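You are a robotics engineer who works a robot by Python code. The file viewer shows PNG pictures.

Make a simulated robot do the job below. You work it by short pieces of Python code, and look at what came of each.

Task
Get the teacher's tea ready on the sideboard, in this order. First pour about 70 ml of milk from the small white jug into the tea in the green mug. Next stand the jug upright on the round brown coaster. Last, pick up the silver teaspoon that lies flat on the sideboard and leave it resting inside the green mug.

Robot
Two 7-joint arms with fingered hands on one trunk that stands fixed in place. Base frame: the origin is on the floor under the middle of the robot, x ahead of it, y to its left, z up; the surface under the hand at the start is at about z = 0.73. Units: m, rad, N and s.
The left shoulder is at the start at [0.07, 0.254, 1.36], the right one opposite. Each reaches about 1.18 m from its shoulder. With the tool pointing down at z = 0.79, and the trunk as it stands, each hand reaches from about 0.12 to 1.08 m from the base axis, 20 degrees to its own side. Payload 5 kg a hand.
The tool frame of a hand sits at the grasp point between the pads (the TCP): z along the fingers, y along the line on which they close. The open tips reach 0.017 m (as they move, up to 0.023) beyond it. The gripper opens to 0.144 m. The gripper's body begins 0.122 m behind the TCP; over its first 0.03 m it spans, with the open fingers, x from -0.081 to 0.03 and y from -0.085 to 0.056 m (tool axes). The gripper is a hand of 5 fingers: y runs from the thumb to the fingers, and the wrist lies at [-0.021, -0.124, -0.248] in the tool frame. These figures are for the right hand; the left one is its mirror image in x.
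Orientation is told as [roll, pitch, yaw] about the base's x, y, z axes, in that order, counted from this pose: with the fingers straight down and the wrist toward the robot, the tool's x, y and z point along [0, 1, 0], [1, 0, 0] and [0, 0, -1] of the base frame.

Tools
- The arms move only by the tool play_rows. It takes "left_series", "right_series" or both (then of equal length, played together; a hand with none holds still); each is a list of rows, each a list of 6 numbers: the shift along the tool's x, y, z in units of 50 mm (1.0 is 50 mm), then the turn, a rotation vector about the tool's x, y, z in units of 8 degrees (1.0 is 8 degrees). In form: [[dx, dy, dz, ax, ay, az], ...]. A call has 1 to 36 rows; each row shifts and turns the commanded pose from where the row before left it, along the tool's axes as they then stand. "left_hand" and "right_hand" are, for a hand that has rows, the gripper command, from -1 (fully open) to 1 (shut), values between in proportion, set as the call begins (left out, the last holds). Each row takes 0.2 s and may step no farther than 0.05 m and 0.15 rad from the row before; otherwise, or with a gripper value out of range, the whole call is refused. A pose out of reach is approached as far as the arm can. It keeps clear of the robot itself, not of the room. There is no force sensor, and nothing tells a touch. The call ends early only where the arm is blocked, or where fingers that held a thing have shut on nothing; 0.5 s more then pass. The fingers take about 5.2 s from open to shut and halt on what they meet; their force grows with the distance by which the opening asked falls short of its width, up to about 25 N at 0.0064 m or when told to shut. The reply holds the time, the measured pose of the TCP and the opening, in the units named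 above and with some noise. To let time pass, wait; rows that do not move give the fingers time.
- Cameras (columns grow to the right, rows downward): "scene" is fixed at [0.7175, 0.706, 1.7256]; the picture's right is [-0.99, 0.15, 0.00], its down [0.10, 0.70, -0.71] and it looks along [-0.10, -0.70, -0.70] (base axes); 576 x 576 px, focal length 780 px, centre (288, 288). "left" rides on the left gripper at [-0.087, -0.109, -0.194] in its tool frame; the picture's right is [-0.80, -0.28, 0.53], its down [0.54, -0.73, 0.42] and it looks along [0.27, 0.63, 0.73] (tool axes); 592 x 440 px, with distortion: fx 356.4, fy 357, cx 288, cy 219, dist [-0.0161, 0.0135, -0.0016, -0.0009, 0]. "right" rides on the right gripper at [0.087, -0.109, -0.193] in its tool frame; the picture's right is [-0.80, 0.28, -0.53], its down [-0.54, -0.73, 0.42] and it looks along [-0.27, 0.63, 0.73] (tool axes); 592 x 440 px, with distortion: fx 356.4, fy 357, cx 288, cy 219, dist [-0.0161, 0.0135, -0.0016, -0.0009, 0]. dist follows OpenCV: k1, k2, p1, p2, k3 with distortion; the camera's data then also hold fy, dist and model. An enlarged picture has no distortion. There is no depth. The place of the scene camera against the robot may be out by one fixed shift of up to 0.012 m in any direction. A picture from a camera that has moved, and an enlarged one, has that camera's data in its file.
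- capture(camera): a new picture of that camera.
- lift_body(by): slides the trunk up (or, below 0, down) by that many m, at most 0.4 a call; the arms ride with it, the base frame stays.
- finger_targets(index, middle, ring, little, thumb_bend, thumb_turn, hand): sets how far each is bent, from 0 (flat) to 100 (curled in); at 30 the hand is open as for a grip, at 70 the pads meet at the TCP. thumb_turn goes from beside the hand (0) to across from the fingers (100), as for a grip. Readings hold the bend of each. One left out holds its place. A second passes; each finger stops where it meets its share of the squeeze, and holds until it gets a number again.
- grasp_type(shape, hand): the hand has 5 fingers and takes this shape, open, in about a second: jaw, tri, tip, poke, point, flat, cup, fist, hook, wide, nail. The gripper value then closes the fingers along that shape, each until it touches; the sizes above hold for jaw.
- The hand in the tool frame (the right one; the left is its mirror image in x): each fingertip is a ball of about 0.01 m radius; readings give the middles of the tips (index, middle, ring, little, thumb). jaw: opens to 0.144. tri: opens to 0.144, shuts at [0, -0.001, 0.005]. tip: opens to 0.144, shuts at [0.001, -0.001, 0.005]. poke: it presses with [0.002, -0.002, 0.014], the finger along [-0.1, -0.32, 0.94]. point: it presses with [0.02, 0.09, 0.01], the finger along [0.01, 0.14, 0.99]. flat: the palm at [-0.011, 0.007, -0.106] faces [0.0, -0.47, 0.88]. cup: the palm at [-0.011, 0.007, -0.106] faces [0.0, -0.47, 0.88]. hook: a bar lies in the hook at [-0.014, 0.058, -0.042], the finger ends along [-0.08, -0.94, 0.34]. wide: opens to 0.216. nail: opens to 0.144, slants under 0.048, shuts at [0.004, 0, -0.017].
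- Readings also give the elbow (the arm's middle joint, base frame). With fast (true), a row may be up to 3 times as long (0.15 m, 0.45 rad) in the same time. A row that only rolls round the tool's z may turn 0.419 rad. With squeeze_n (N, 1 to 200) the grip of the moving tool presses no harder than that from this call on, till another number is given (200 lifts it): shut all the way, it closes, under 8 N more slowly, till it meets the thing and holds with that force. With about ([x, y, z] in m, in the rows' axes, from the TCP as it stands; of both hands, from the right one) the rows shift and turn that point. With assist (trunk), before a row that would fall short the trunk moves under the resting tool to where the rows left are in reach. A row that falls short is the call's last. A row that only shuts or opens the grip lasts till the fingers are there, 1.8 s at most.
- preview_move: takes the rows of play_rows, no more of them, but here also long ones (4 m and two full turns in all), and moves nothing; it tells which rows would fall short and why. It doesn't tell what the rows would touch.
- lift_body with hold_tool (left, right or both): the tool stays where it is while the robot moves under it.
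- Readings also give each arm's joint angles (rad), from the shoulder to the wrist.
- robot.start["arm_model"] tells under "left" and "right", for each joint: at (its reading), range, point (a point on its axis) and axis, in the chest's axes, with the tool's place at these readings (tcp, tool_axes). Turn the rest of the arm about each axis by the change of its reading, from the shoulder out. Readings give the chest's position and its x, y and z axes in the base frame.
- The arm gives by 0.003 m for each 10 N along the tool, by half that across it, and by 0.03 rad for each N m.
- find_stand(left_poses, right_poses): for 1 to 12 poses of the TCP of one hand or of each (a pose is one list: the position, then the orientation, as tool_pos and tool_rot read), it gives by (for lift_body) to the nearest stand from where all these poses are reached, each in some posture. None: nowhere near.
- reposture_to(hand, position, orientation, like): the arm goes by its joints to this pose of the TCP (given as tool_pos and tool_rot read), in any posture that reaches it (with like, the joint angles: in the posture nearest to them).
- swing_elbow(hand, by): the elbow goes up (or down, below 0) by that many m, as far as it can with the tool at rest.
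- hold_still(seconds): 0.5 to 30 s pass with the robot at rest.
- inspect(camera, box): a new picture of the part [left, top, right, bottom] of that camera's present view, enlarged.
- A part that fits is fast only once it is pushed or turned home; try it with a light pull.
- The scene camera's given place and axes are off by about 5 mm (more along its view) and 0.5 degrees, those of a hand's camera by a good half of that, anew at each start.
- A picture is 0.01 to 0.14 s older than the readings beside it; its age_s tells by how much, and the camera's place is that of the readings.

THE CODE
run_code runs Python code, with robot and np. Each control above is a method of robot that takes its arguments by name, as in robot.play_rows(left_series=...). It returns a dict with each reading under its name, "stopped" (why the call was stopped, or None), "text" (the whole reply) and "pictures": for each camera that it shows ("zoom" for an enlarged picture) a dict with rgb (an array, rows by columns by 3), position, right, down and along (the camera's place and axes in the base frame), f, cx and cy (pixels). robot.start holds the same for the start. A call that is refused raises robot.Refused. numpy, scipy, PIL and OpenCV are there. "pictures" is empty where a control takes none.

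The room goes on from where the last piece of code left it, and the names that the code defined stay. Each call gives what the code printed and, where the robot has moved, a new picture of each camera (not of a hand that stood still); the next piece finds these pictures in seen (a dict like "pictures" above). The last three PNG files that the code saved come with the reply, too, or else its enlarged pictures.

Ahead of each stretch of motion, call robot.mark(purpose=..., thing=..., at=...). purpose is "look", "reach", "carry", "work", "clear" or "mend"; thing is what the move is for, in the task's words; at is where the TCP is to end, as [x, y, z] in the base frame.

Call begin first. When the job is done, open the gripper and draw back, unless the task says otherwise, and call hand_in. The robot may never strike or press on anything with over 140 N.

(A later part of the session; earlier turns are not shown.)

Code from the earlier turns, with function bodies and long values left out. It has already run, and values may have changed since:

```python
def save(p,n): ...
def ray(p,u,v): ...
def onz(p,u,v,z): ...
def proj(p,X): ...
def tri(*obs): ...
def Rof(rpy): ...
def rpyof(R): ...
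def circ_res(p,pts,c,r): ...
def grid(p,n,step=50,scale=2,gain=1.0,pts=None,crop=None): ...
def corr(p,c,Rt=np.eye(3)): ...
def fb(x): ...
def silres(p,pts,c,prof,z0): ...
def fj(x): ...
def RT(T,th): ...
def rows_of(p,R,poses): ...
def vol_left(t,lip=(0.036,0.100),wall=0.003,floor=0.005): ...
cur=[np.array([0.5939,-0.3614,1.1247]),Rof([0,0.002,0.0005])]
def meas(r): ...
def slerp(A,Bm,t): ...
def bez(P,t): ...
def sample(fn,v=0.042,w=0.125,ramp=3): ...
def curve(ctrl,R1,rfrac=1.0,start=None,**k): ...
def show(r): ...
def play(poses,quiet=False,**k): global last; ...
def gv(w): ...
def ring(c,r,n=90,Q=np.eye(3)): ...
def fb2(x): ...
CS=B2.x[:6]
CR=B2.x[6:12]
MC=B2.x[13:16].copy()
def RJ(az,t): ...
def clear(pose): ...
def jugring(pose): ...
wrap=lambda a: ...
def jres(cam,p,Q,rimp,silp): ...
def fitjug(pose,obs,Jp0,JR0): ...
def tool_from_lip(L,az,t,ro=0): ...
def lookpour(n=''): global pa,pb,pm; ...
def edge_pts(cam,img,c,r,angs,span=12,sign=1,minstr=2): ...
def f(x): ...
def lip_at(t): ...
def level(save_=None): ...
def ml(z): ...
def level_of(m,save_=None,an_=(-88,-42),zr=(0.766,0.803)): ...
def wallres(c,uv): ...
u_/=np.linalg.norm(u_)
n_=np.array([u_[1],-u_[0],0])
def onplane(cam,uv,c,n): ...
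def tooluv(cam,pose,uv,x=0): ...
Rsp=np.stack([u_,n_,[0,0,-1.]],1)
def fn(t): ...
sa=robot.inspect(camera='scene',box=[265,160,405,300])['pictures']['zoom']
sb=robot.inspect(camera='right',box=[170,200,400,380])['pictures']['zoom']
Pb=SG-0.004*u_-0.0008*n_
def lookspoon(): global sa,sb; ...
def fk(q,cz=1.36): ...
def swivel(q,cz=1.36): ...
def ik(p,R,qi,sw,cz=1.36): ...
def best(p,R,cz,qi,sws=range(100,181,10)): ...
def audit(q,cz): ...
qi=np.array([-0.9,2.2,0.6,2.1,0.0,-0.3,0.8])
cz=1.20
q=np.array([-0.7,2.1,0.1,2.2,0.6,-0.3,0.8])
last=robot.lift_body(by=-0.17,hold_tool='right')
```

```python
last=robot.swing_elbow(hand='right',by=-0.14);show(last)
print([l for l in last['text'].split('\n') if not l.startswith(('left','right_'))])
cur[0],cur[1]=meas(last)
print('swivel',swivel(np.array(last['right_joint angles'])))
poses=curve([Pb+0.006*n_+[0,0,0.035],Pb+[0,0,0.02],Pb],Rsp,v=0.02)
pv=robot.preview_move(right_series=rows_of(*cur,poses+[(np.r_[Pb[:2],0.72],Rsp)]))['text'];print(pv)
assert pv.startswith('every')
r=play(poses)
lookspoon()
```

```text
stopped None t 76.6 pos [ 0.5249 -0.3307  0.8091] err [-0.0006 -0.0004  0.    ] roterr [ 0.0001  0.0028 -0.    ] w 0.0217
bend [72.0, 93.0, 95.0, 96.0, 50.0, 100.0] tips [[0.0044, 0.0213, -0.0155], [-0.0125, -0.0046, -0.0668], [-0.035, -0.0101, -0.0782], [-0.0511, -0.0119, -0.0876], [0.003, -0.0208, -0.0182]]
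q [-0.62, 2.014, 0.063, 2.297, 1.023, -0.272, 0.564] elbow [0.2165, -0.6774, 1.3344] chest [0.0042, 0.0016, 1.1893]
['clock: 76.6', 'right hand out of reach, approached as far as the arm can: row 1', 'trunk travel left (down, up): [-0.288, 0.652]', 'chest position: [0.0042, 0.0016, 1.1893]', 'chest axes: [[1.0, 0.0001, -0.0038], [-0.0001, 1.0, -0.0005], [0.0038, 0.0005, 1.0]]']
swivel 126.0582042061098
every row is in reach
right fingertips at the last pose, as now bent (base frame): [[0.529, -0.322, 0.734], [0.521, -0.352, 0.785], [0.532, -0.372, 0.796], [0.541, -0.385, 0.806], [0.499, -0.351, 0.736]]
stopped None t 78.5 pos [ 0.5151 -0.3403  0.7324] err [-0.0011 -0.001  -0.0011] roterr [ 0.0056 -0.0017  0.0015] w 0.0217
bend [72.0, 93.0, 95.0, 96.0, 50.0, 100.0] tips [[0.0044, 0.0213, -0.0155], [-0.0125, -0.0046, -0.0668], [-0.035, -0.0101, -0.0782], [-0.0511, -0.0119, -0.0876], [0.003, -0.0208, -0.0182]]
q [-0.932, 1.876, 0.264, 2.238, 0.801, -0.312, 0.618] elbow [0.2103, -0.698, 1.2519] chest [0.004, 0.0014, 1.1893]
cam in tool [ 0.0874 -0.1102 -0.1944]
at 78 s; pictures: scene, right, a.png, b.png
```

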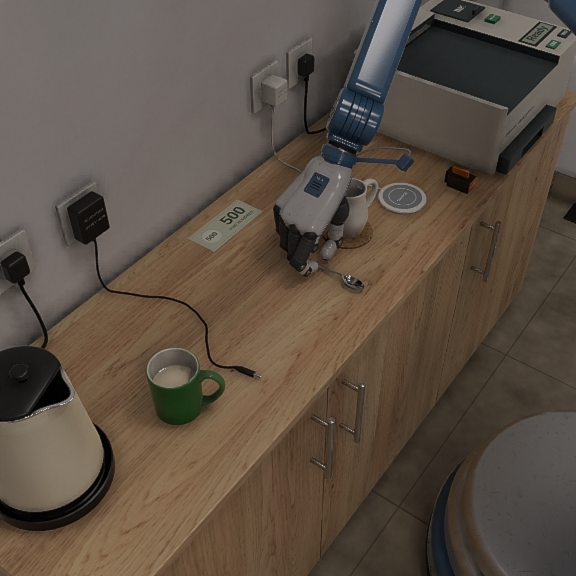

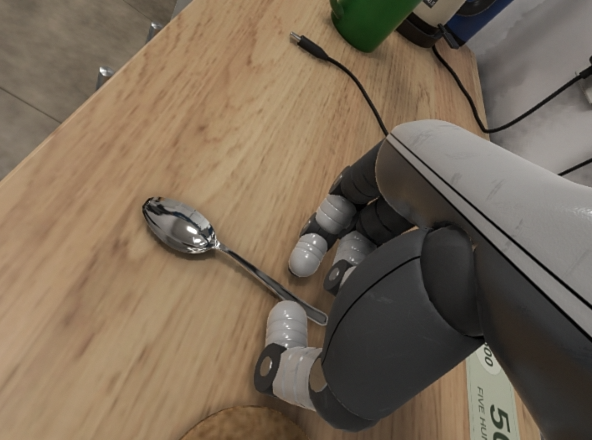

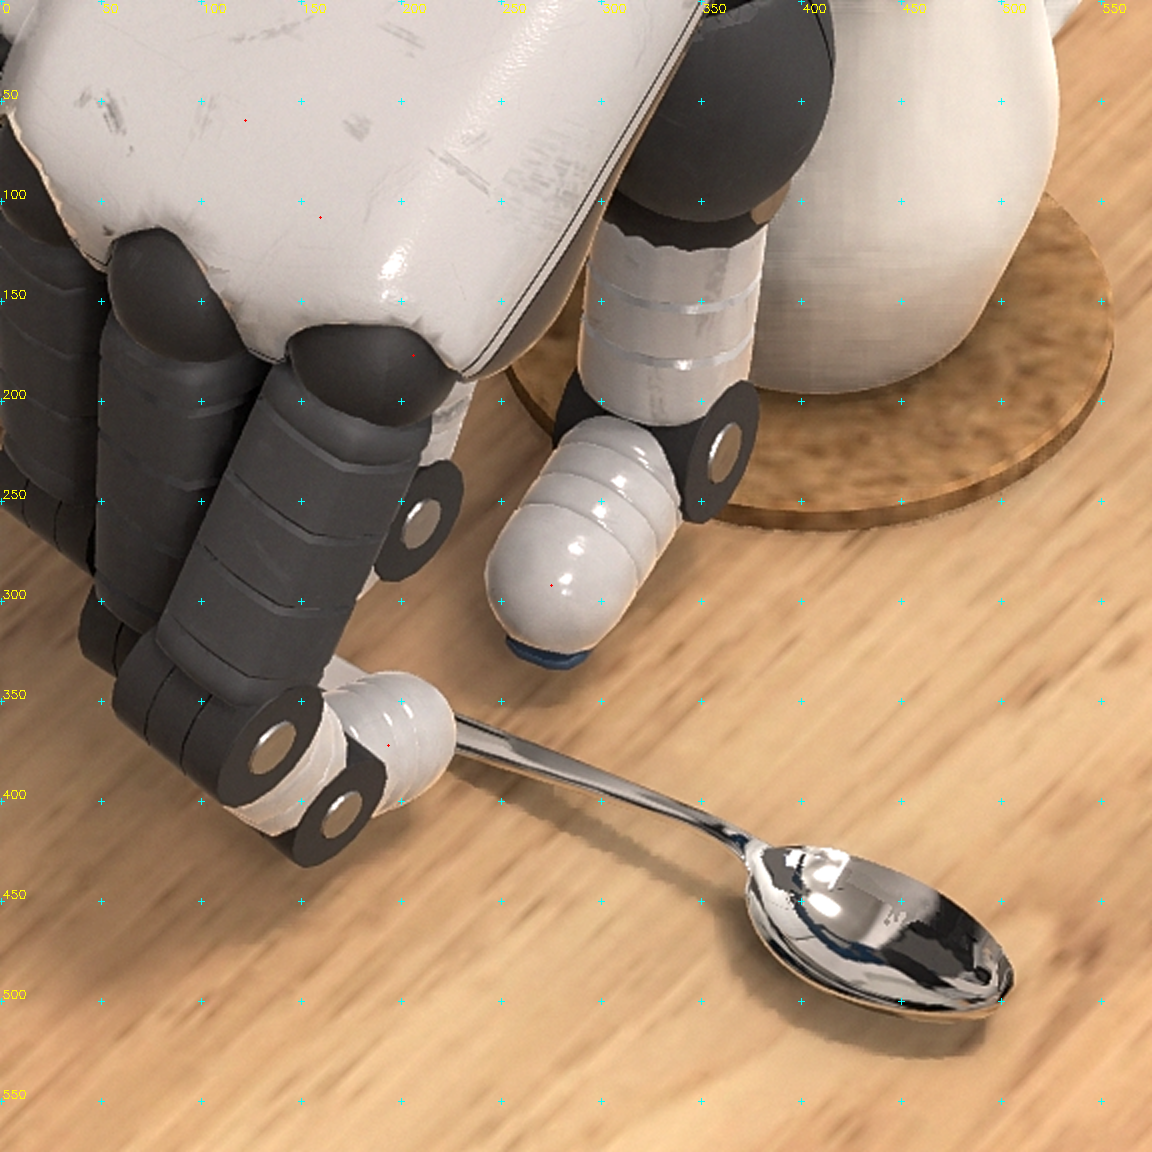

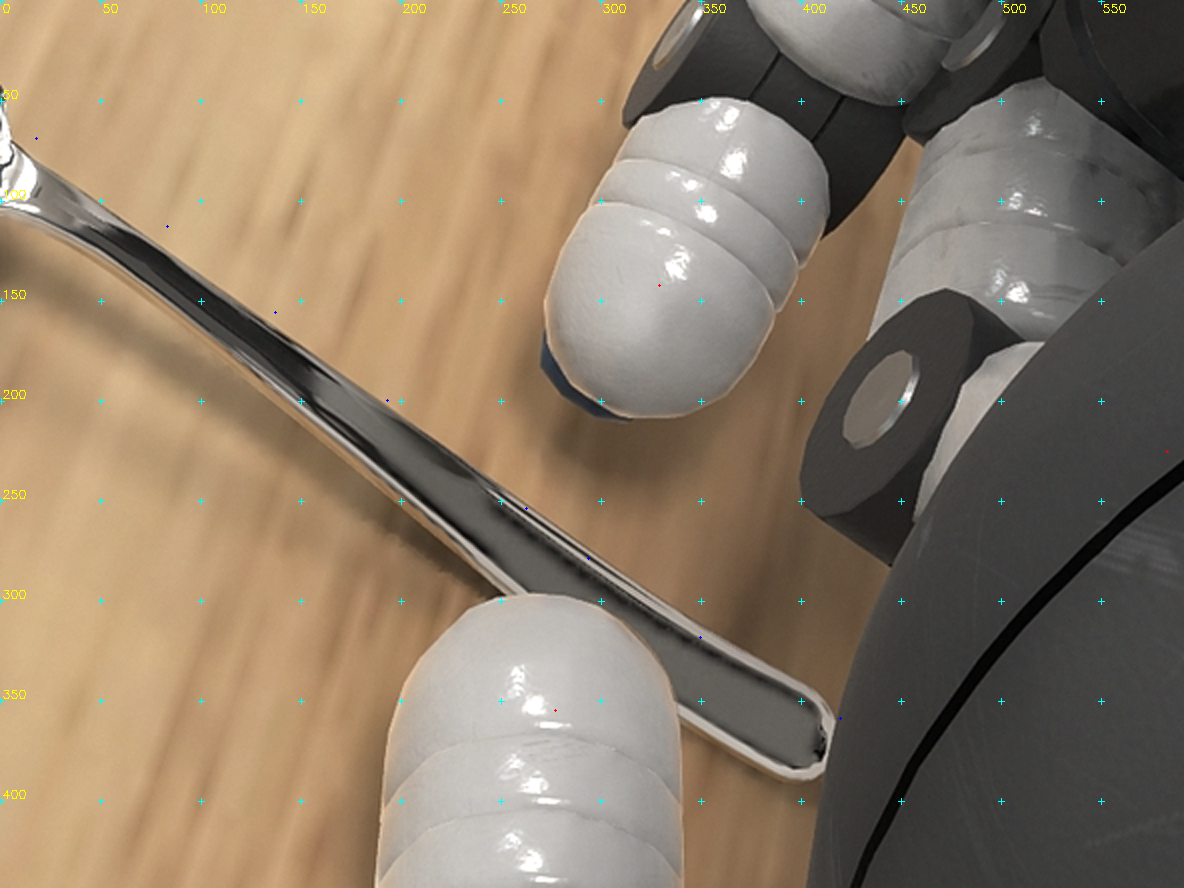

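```python
p_,R_=meas(last);A=corr(sa,CS);Bq=corr(sb,CR,R_)
T_={}
for nm,a_,b_ in [('index',(392,738),(656,308)),('thumb',(562,576),(534,742)),('neck',(757,853),(5,172)),('end',(272,641),(832,752))]:
    X,e=tri((A,np.array(a_)/2),(Bq,np.array(b_)/2));T_[nm]=X;print(nm,X,R_.T@(X-p_),np.linalg.norm(e[0]).round(4))
mid=(T_['index']+T_['thumb'])/2;k=((mid-T_['end'])@u_)/((T_['neck']-T_['end'])@u_)
ax=T_['end']+k*(T_['neck']-T_['end'])
print('s',(mid-T_['end'])@u_,'lateral',(ax-mid)@n_,'mid above end',mid[2]-T_['end'][2])
```

```text
index [ 0.5271 -0.3247  0.7474] [ 0.0037  0.0194 -0.0149] 0.0
thumb [ 0.4953 -0.3538  0.75  ] [ 0.0033 -0.0237 -0.0177] 0.0003
neck [ 0.4756 -0.2965  0.7422] [ 0.059  -0.0001 -0.0096] 0.0004
end [ 0.5385 -0.3667  0.7309] [-0.0353 -0.0003  0.0014] 0.0001
s 0.03870300612905002 lateral 0.0020148922814784104 mid above end 0.01779801987562246
at 78 s; pictures: none, as the robot has not moved
```

```python
cur[0],cur[1]=meas(last)
p0=cur[0].copy();R0_=cur[1].copy();d=0.0018*n_+np.array([0,0,-0.0076])
r=play([(p0+d*k,R0_) for k in (0.45,0.8,1)])
r=play([(cur[0],cur[1])],right_hand=1.0,squeeze_n=5)
lookspoon()
```

```text
stopped None t 79.3 pos [ 0.5156 -0.3388  0.7253] err [-0.0008  0.0003  0.0005] roterr [-0.0013  0.0015 -0.    ] w 0.0217
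bend [72.0, 93.0, 95.0, 96.0, 50.0, 100.0] tips [[0.0044, 0.0213, -0.0155], [-0.0125, -0.0046, -0.0668], [-0.035, -0.0101, -0.0782], [-0.0511, -0.0119, -0.0876], [0.003, -0.0208, -0.0182]]
q [-0.986, 1.878, 0.305, 2.225, 0.771, -0.311, 0.639] elbow [0.2145, -0.6964, 1.2462] chest [0.0041, 0.0015, 1.1893]
stopped None t 80.8 pos [ 0.5158 -0.3388  0.7256] err [-0.0006  0.0003  0.0008] roterr [0. 0. 0.] w 0.0019
bend [75.0, 95.0, 96.0, 98.0, 54.0, 100.0] tips [[0.0065, 0.0089, -0.0171], [-0.0118, -0.005, -0.0712], [-0.0353, -0.01, -0.082], [-0.0507, -0.0119, -0.0902], [0.0041, -0.0126, -0.0182]]
q [-0.984, 1.878, 0.305, 2.225, 0.771, -0.309, 0.639] elbow [0.2145, -0.6964, 1.2462] chest [0.0041, 0.0014, 1.1893]
cam in tool [ 0.0856 -0.1092 -0.1926]
at 81 s; pictures: scene, right, a.png, b.png
```

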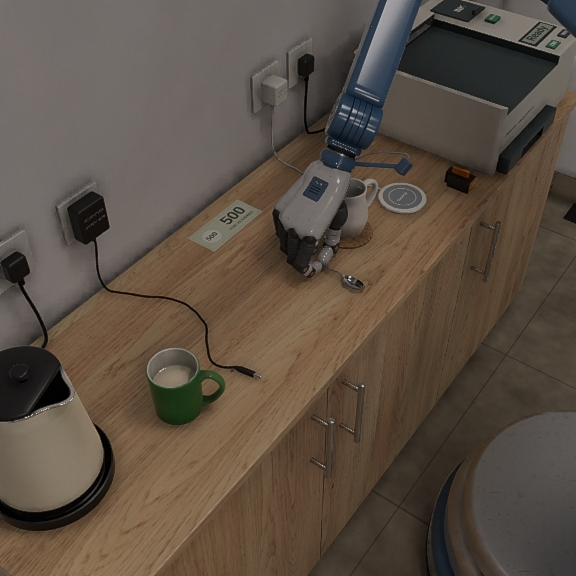

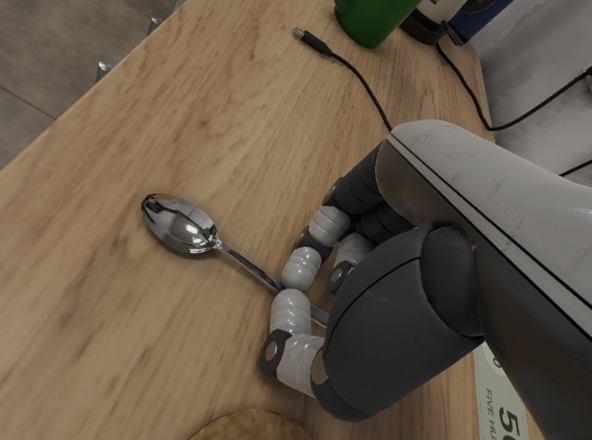

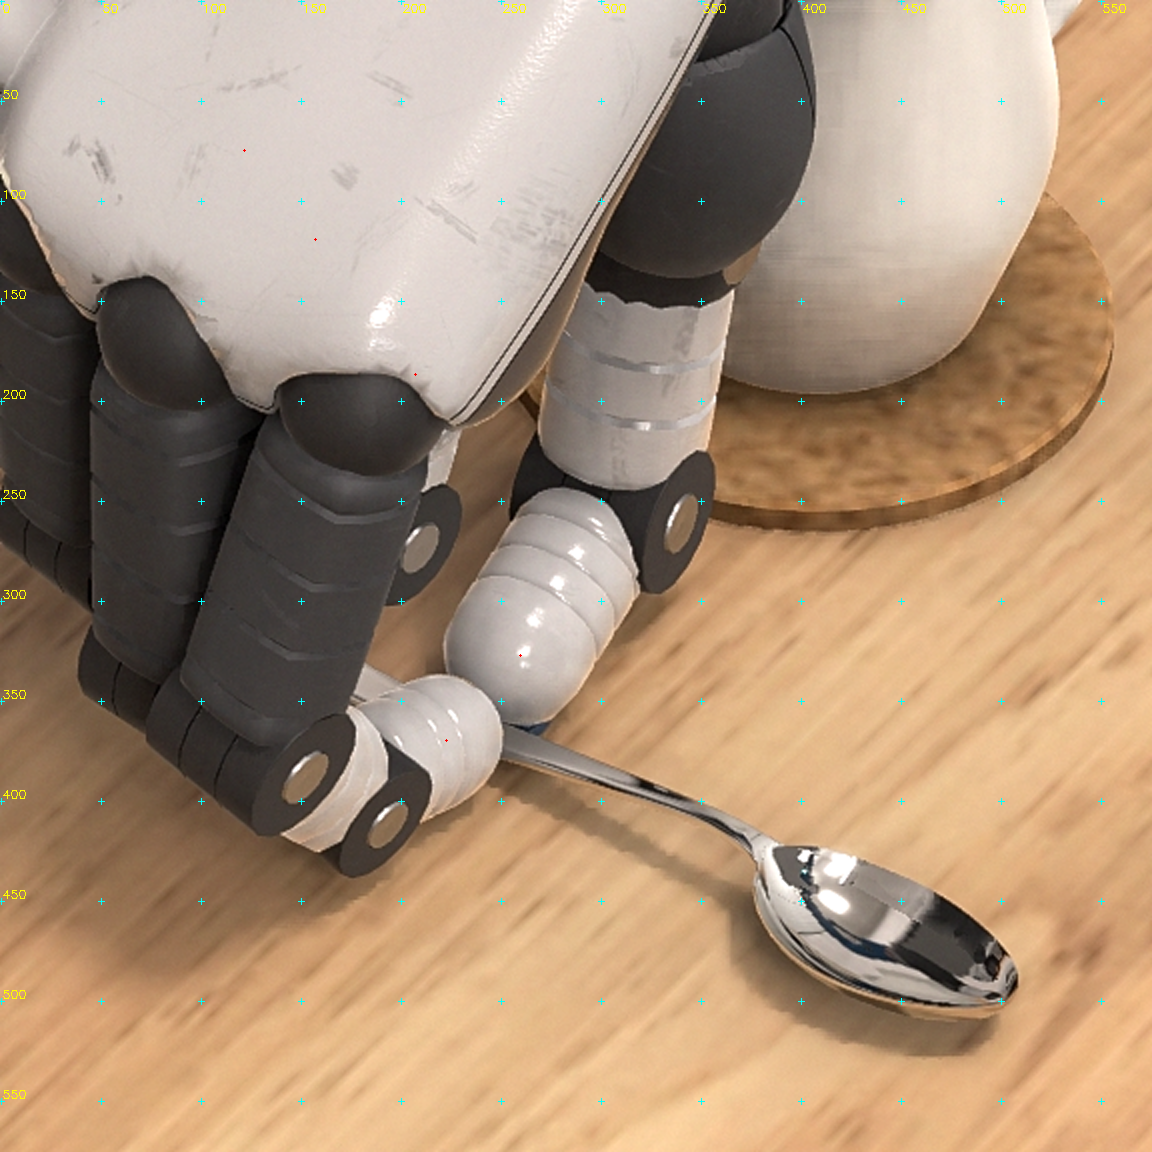

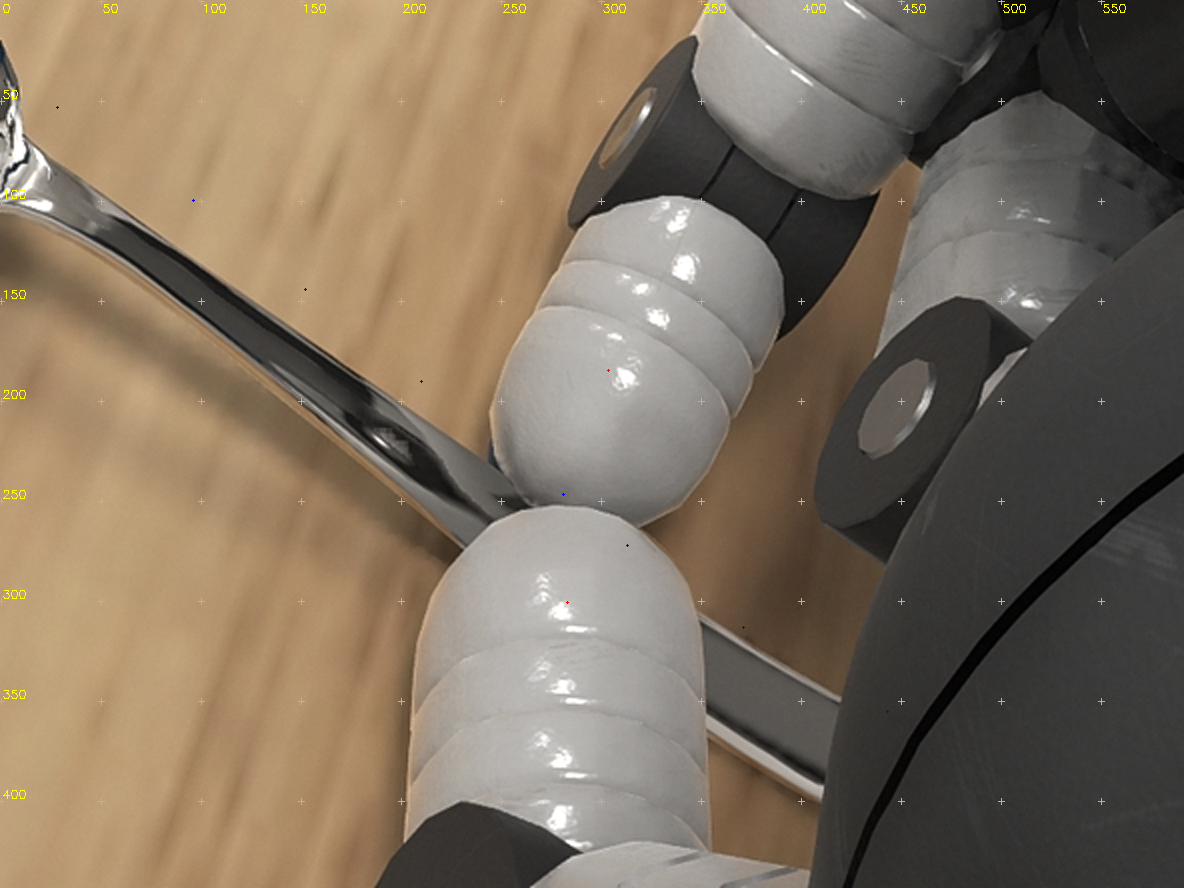

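```python
robot.mark(purpose='carry',thing='silver teaspoon to the green mug',at=(MC+[0,0,0.015]).tolist())
p0=cur[0].copy()
r=play([(p0+[0,0,h],cur[1]) for h in (0.005,0.012,0.02)])
lookspoon()
```

```text
stopped None t 81.9 pos [ 0.5166 -0.3394  0.7451] err [ 0.0002 -0.0003  0.0003] roterr [-0.0001 -0.0014 -0.    ] w 0.0003
bend [75.0, 99.0, 100.0, 100.0, 55.0, 100.0] tips [[0.0044, 0.0085, -0.0168], [-0.012, -0.0039, -0.0807], [-0.0362, -0.0077, -0.0902], [-0.0519, -0.0083, -0.098], [0.0032, -0.0132, -0.0179]]
q [-0.869, 1.888, 0.22, 2.248, 0.838, -0.309, 0.602] elbow [0.2082, -0.6987, 1.2637] chest [0.004, 0.0015, 1.1893]
cam in tool [ 0.0866 -0.1096 -0.1933]
at 82 s; pictures: scene, right, a.png, b.png
```

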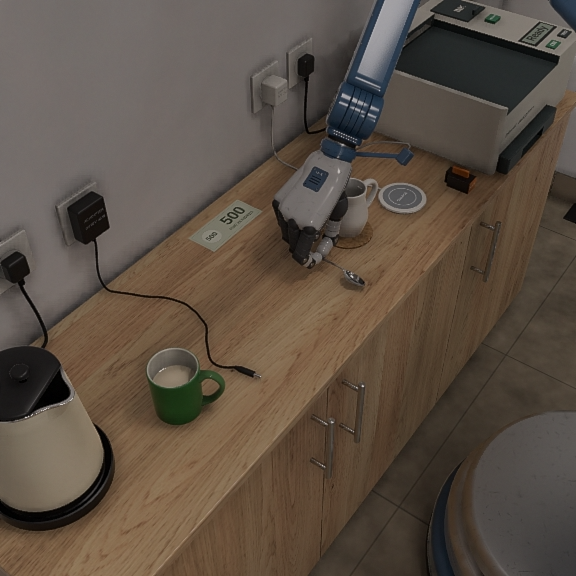

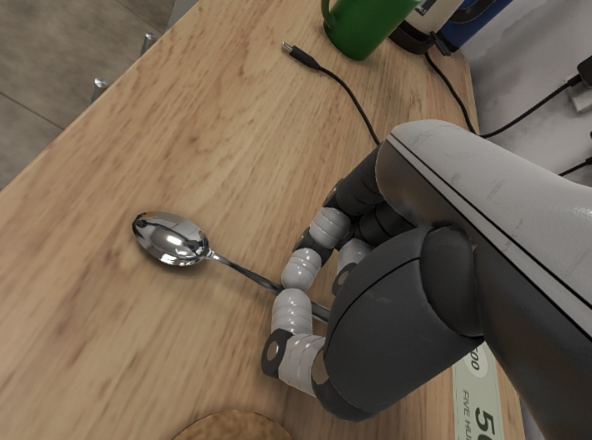

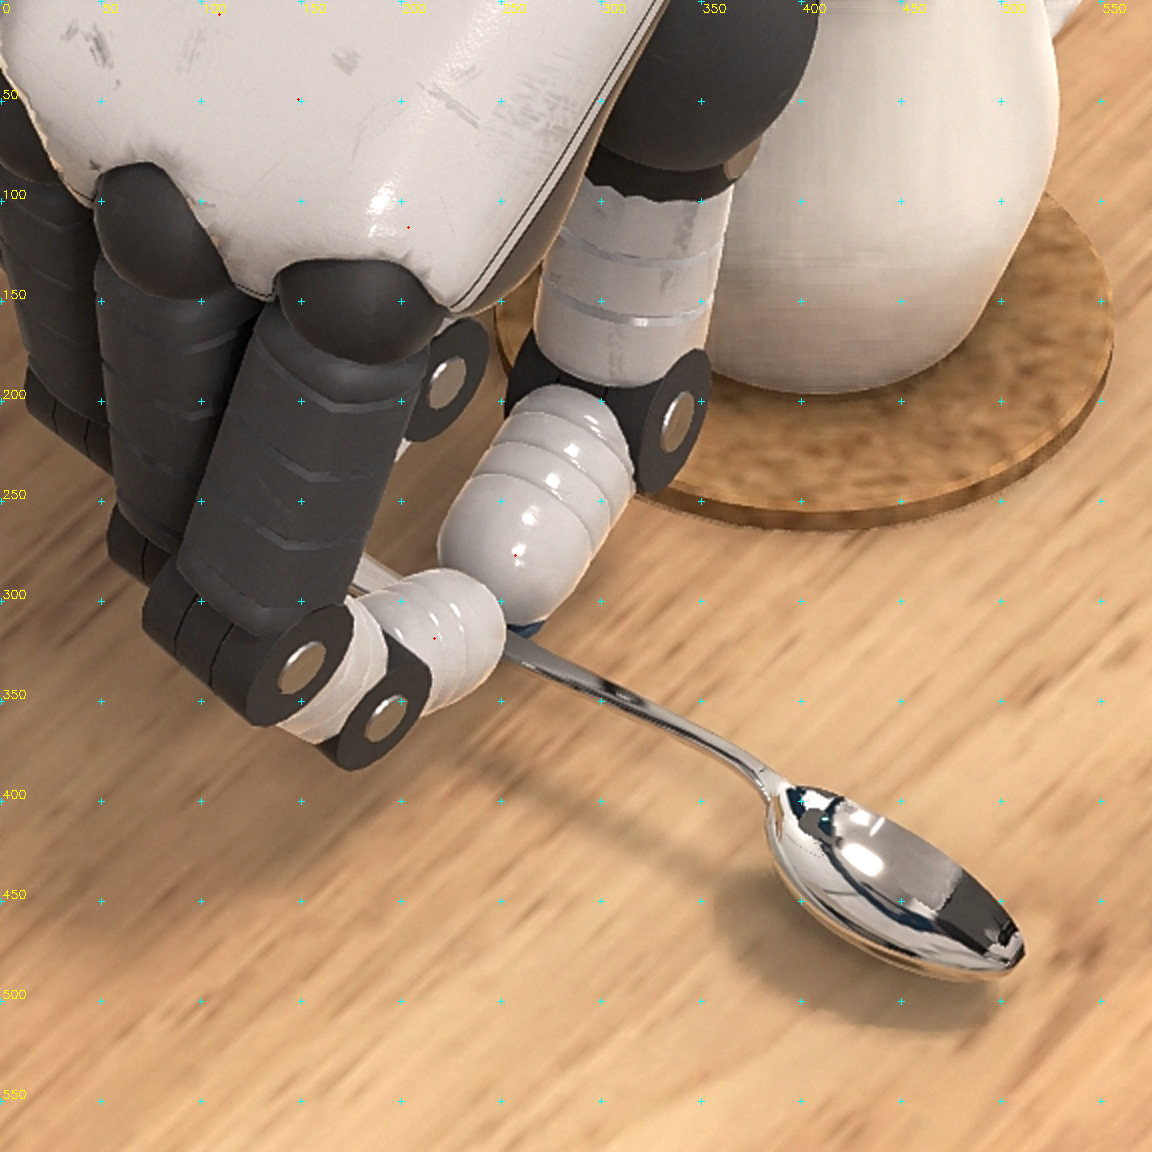

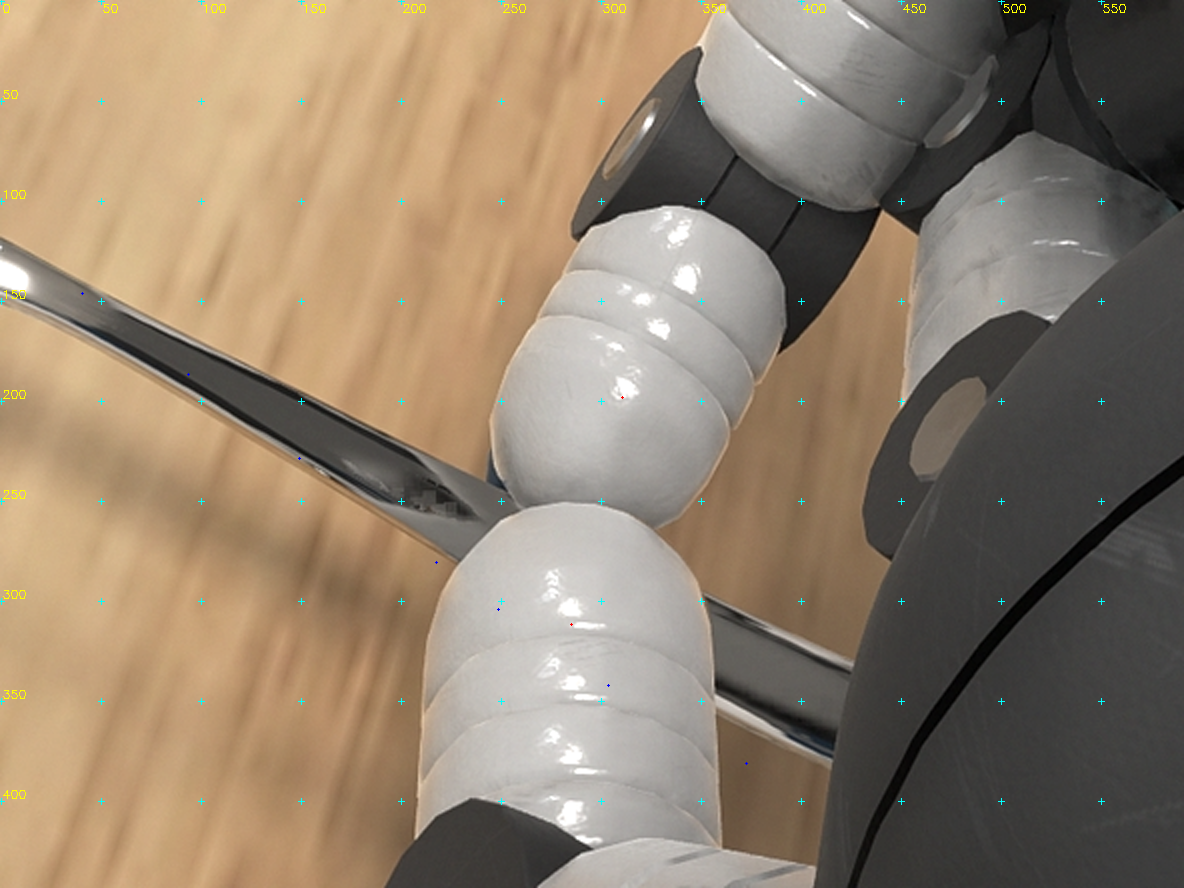

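```python
w0=robot.inspect(camera='right',box=[110,170,350,350])['pictures']['zoom']
p0=cur[0].copy()
r=play([(p0+[0,0,h]+n_*h*0.1,cur[1]) for h in (0.006,0.014,0.022)])
w1=robot.inspect(camera='right',box=[110,170,350,350])['pictures']['zoom']
save(np.vstack([w0['rgb'],w1['rgb']]),'b.png')
sa=robot.inspect(camera='scene',box=[280,195,376,291])['pictures']['zoom'];grid(sa,'a.png',gain=1.9)
```

```text
stopped None t 82.9 pos [ 0.5179 -0.3368  0.7677] err [-0.0002  0.0008  0.0009] roterr [-0.0001 -0.0014 -0.    ] w 0.0003
bend [75.0, 99.0, 100.0, 100.0, 55.0, 100.0] tips [[0.0044, 0.0085, -0.0168], [-0.012, -0.0039, -0.0807], [-0.0362, -0.0077, -0.0902], [-0.0519, -0.0083, -0.098], [0.0032, -0.0132, -0.0179]]
q [-0.766, 1.913, 0.152, 2.271, 0.899, -0.307, 0.581] elbow [0.2065, -0.694, 1.2821] chest [0.0039, 0.0016, 1.1893]
at 83 s; pictures: scene, right, b.png, a.png
```

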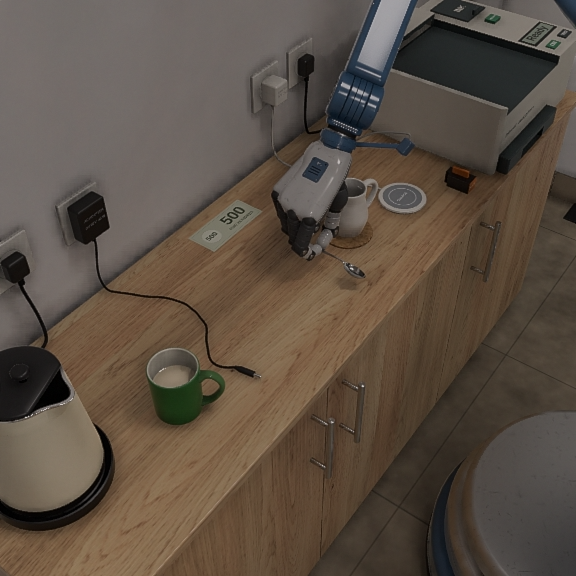

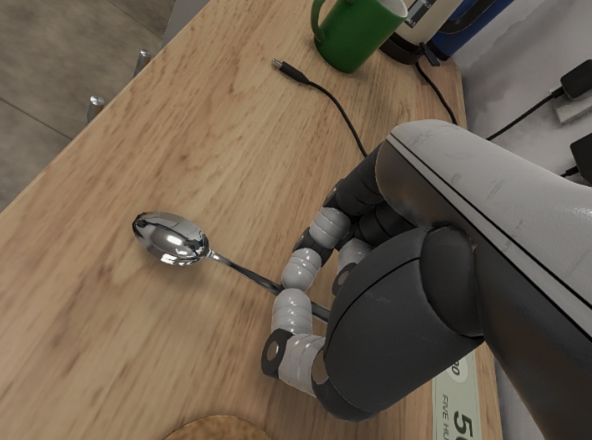

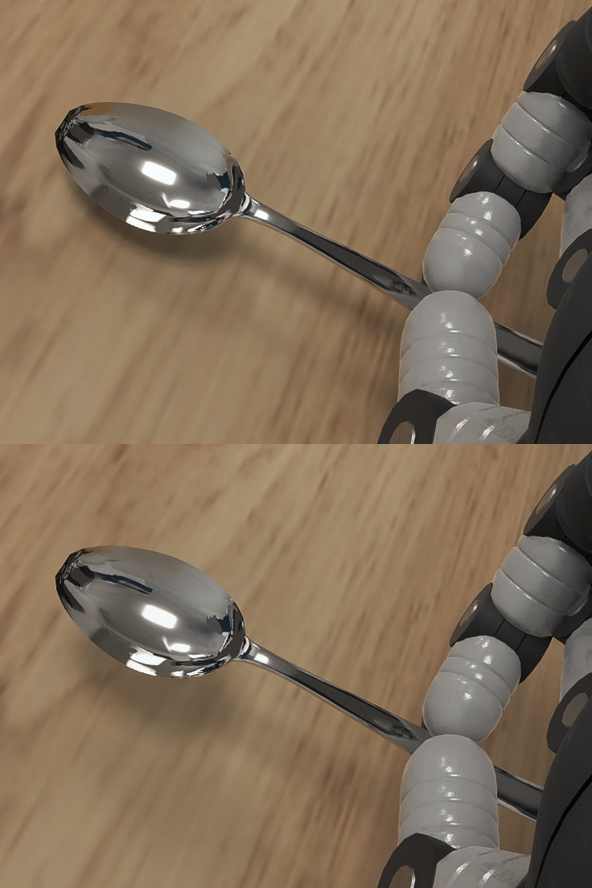

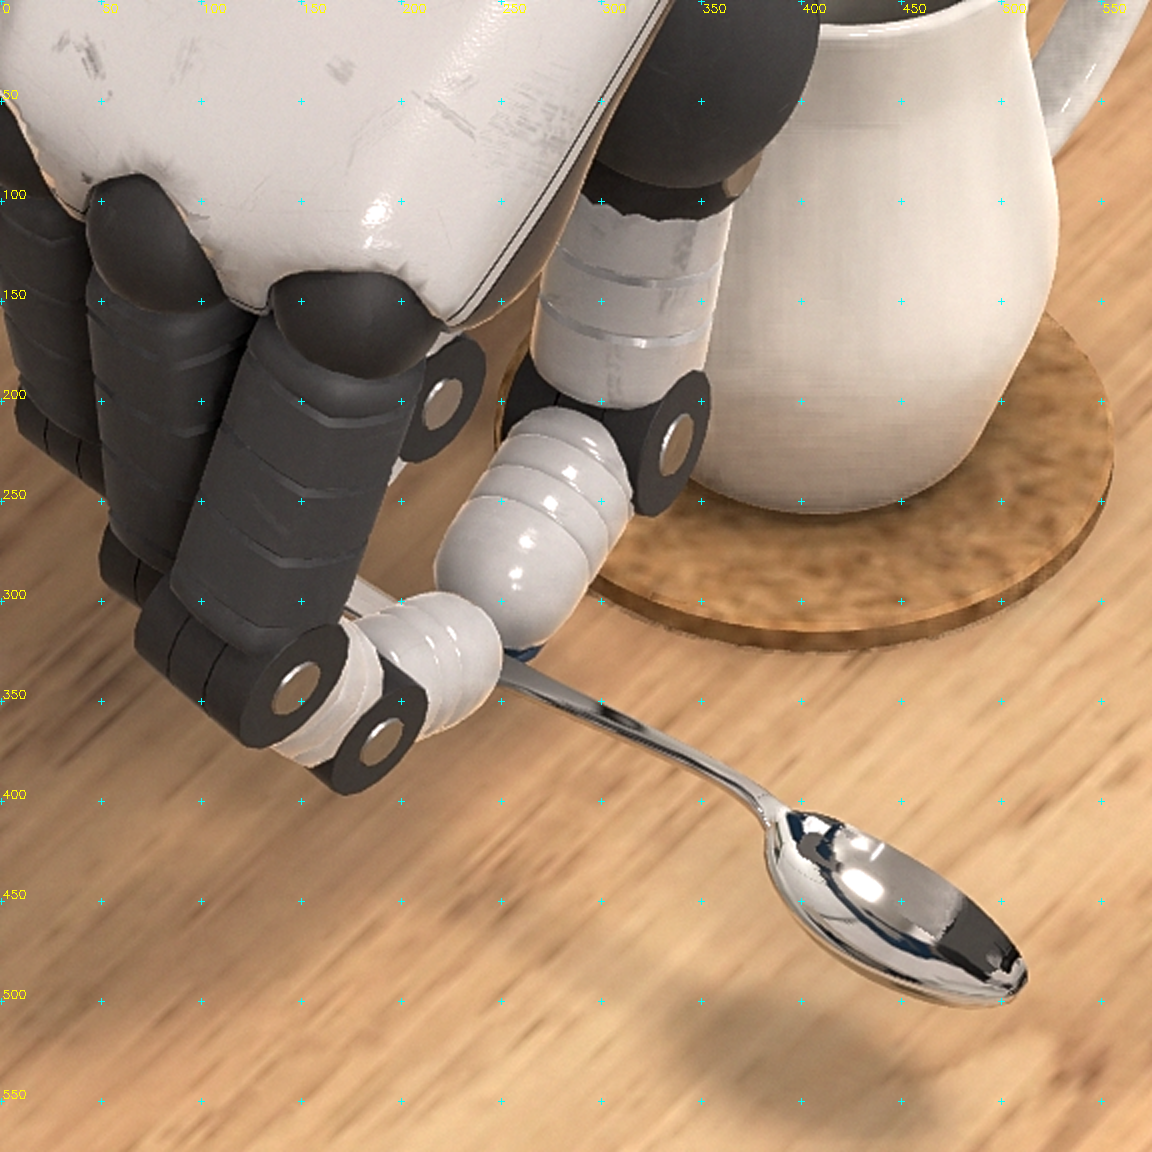

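```python
p_,R_=meas(last);A=corr(sa,CS);Bq=corr(w1,CR,R_)
ST={}
for nm,a_,b_ in [('tip',(1024,985),(59,128)),('neck',(775,815),(246,206))]:
    X,e=tri((A,np.array(a_)/2),(Bq,np.array(b_)));ST[nm]=R_.T@(X-p_);print(nm,X,ST[nm],np.linalg.norm(e[0]).round(4))
p0=cur[0].copy()
poses=curve([p0+[0.004,0.004,0.09],np.array([0.524,-0.328,0.945])],Rsp,v=0.024,ramp=4)
pv=robot.preview_move(right_series=rows_of(*cur,poses))['text'];print(len(poses),pv)
assert pv.startswith('every')
r=play(poses)
qs=np.array(r['right_joint angles']);cz=r['chest position'][2];print('swivel',swivel(qs))
for pe,Re,sw in((np.array([0.555,-0.28,0.97]),RT(136,100),75),(np.array([0.58,-0.255,0.975]),RT(138,105),72)):
    qb,c=ik(pe,Re,np.array([0.4,1.0,-0.6,2.1,0.9,-1.0,0.0]),sw,cz);print(qs.round(2),'->',qb.round(2),round(c,6))
    for k in np.linspace(0,1,6): print('   ',audit(qs+(qb-qs)*k,cz))
```

```text
tip [ 0.443  -0.267   0.7632] [ 0.102  -0.0091  0.0047] 0.0002
neck [ 0.4745 -0.2989  0.7727] [ 0.0572 -0.0069 -0.0049] 0.0004
12 every row is in reach
right fingertips at the last pose, as now bent (base frame): [[0.528, -0.317, 0.961], [0.53, -0.338, 1.026], [0.543, -0.359, 1.035], [0.553, -0.371, 1.043], [0.514, -0.333, 0.963]]
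stopped None t 85.8 pos [ 0.5239 -0.3262  0.9447] err [-0.0001  0.0018 -0.0003] roterr [-0.0022 -0.002   0.0005] w 0.0
bend [75.0, 100.0, 100.0, 100.0, 56.0, 100.0] tips [[0.0047, 0.007, -0.016], [-0.012, -0.0039, -0.0807], [-0.0344, -0.0067, -0.0908], [-0.0519, -0.0083, -0.098], [0.0041, -0.0116, -0.0191]]
q [-0.284, 2.553, -0.23, 2.36, 1.072, 0.15, 0.867] elbow [0.2089, -0.5178, 1.5511] chest [0.0048, 0.0009, 1.1908]
swivel 152.90472289931625
[-0.28  2.55 -0.23  2.36  1.07  0.15  0.87] -> [ 0.84  1.26 -0.68  2.39  1.27 -1.24  0.18] 0.0
    [ 0.52 -0.33  0.95 -0.67  0.74 -0.01  0.18  0.43  0.95  0.21 -0.52  1.55]
    [ 0.54 -0.4   0.97 -0.52  0.85 -0.12  0.12  0.46  0.97  0.12 -0.61  1.49]
    [ 0.55 -0.43  0.97 -0.43  0.89 -0.15  0.09  0.47  0.96  0.07 -0.68  1.39]
    [ 0.55 -0.41  0.96 -0.43  0.89 -0.13  0.1   0.46  0.95  0.07 -0.72  1.28]
    [ 0.56 -0.35  0.95 -0.54  0.83 -0.13  0.14  0.42  0.95  0.12 -0.72  1.17]
    [ 0.56 -0.28  0.97 -0.71  0.68 -0.17  0.16  0.37  0.96  0.21 -0.69  1.1 ]
[-0.28  2.55 -0.23  2.36  1.07  0.15  0.87] -> [ 0.93  1.15 -0.76  2.38  1.16 -1.32  0.18] 0.0
    [ 0.52 -0.33  0.95 -0.67  0.74 -0.01  0.18  0.43  0.95  0.21 -0.52  1.55]
    [ 0.55 -0.4   0.97 -0.51  0.85 -0.13  0.11  0.46  0.96  0.12 -0.62  1.48]
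    [ 0.55 -0.43  0.96 -0.42  0.89 -0.16  0.09  0.47  0.95  0.07 -0.69  1.37]
    [ 0.56 -0.41  0.95 -0.43  0.89 -0.15  0.1   0.45  0.94  0.08 -0.72  1.25]
    [ 0.57 -0.34  0.95 -0.55  0.82 -0.17  0.14  0.4   0.94  0.15 -0.71  1.14]
    [ 0.58 -0.26  0.97 -0.72  0.65 -0.26  0.15  0.33  0.96  0.25 -0.67  1.08]
at 86 s; pictures: scene, right
```

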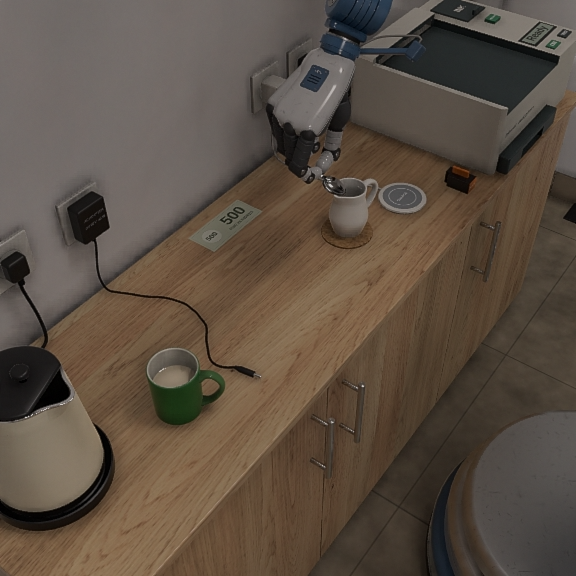

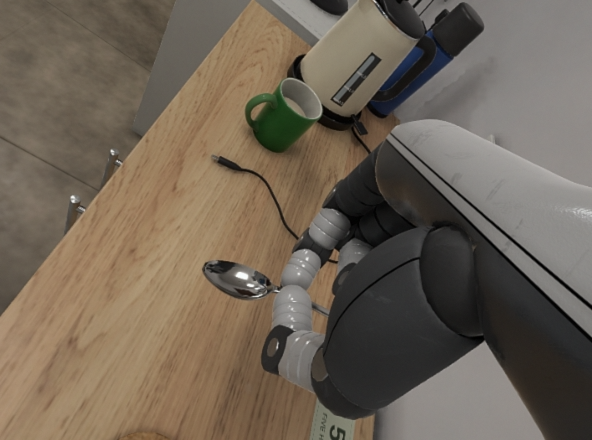

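```python
w2=robot.inspect(camera='right',box=[190,220,350,340])['pictures']['zoom'];grid(w2,'b.png',gain=1.4)
sa=robot.inspect(camera='scene',box=[275,130,365,220])['pictures']['zoom'];grid(sa,'a.png',gain=1.9)
print(last['text'])
```

```text
clock: 85.8
left_tool_pos: [0.6329, 0.6192, 0.8583]
left_tool_rot: [-0.003, 0.001, 0.0]
left_grip_width: 0.1434
left_shape: jaw
left_bend: [30.0, 30.0, 30.0, 30.0, 30.0, 97.0]
left_fingertips: [[-0.009, 0.0809, 0.0053], [0.0157, 0.082, 0.0062], [0.0392, 0.0825, -0.0002], [0.061, 0.0801, -0.0261], [-0.0002, -0.0835, 0.0036]]
left_joint angles: [0.133, 0.778, 0.4, 1.881, 0.855, -1.557, -0.049]
left_elbow: [0.1442, 0.5886, 0.8717]
right_tool_pos: [0.5239, -0.3262, 0.9447]
right_tool_rot: [-0.003, 0.0, 0.731]
right_grip_width: 0.0
right_shape: nail
right_bend: [75.0, 100.0, 100.0, 100.0, 56.0, 100.0]
right_fingertips: [[0.0047, 0.007, -0.016], [-0.012, -0.0039, -0.0807], [-0.0344, -0.0067, -0.0908], [-0.0519, -0.0083, -0.098], [0.0041, -0.0116, -0.0191]]
right_joint angles: [-0.284, 2.553, -0.23, 2.36, 1.072, 0.15, 0.867]
right_elbow: [0.2089, -0.5178, 1.5511]
right joints allow a turn about the tool's z of: [0.524, 0.0]
trunk travel left (down, up): [-0.288, 0.652]
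chest position: [0.0048, 0.0009, 1.1908]
chest axes: [[1.0, 0.0001, -0.0038], [-0.0001, 1.0, -0.0009], [0.0038, 0.0009, 1.0]]
at 86 s; pictures: b.png, a.png
```

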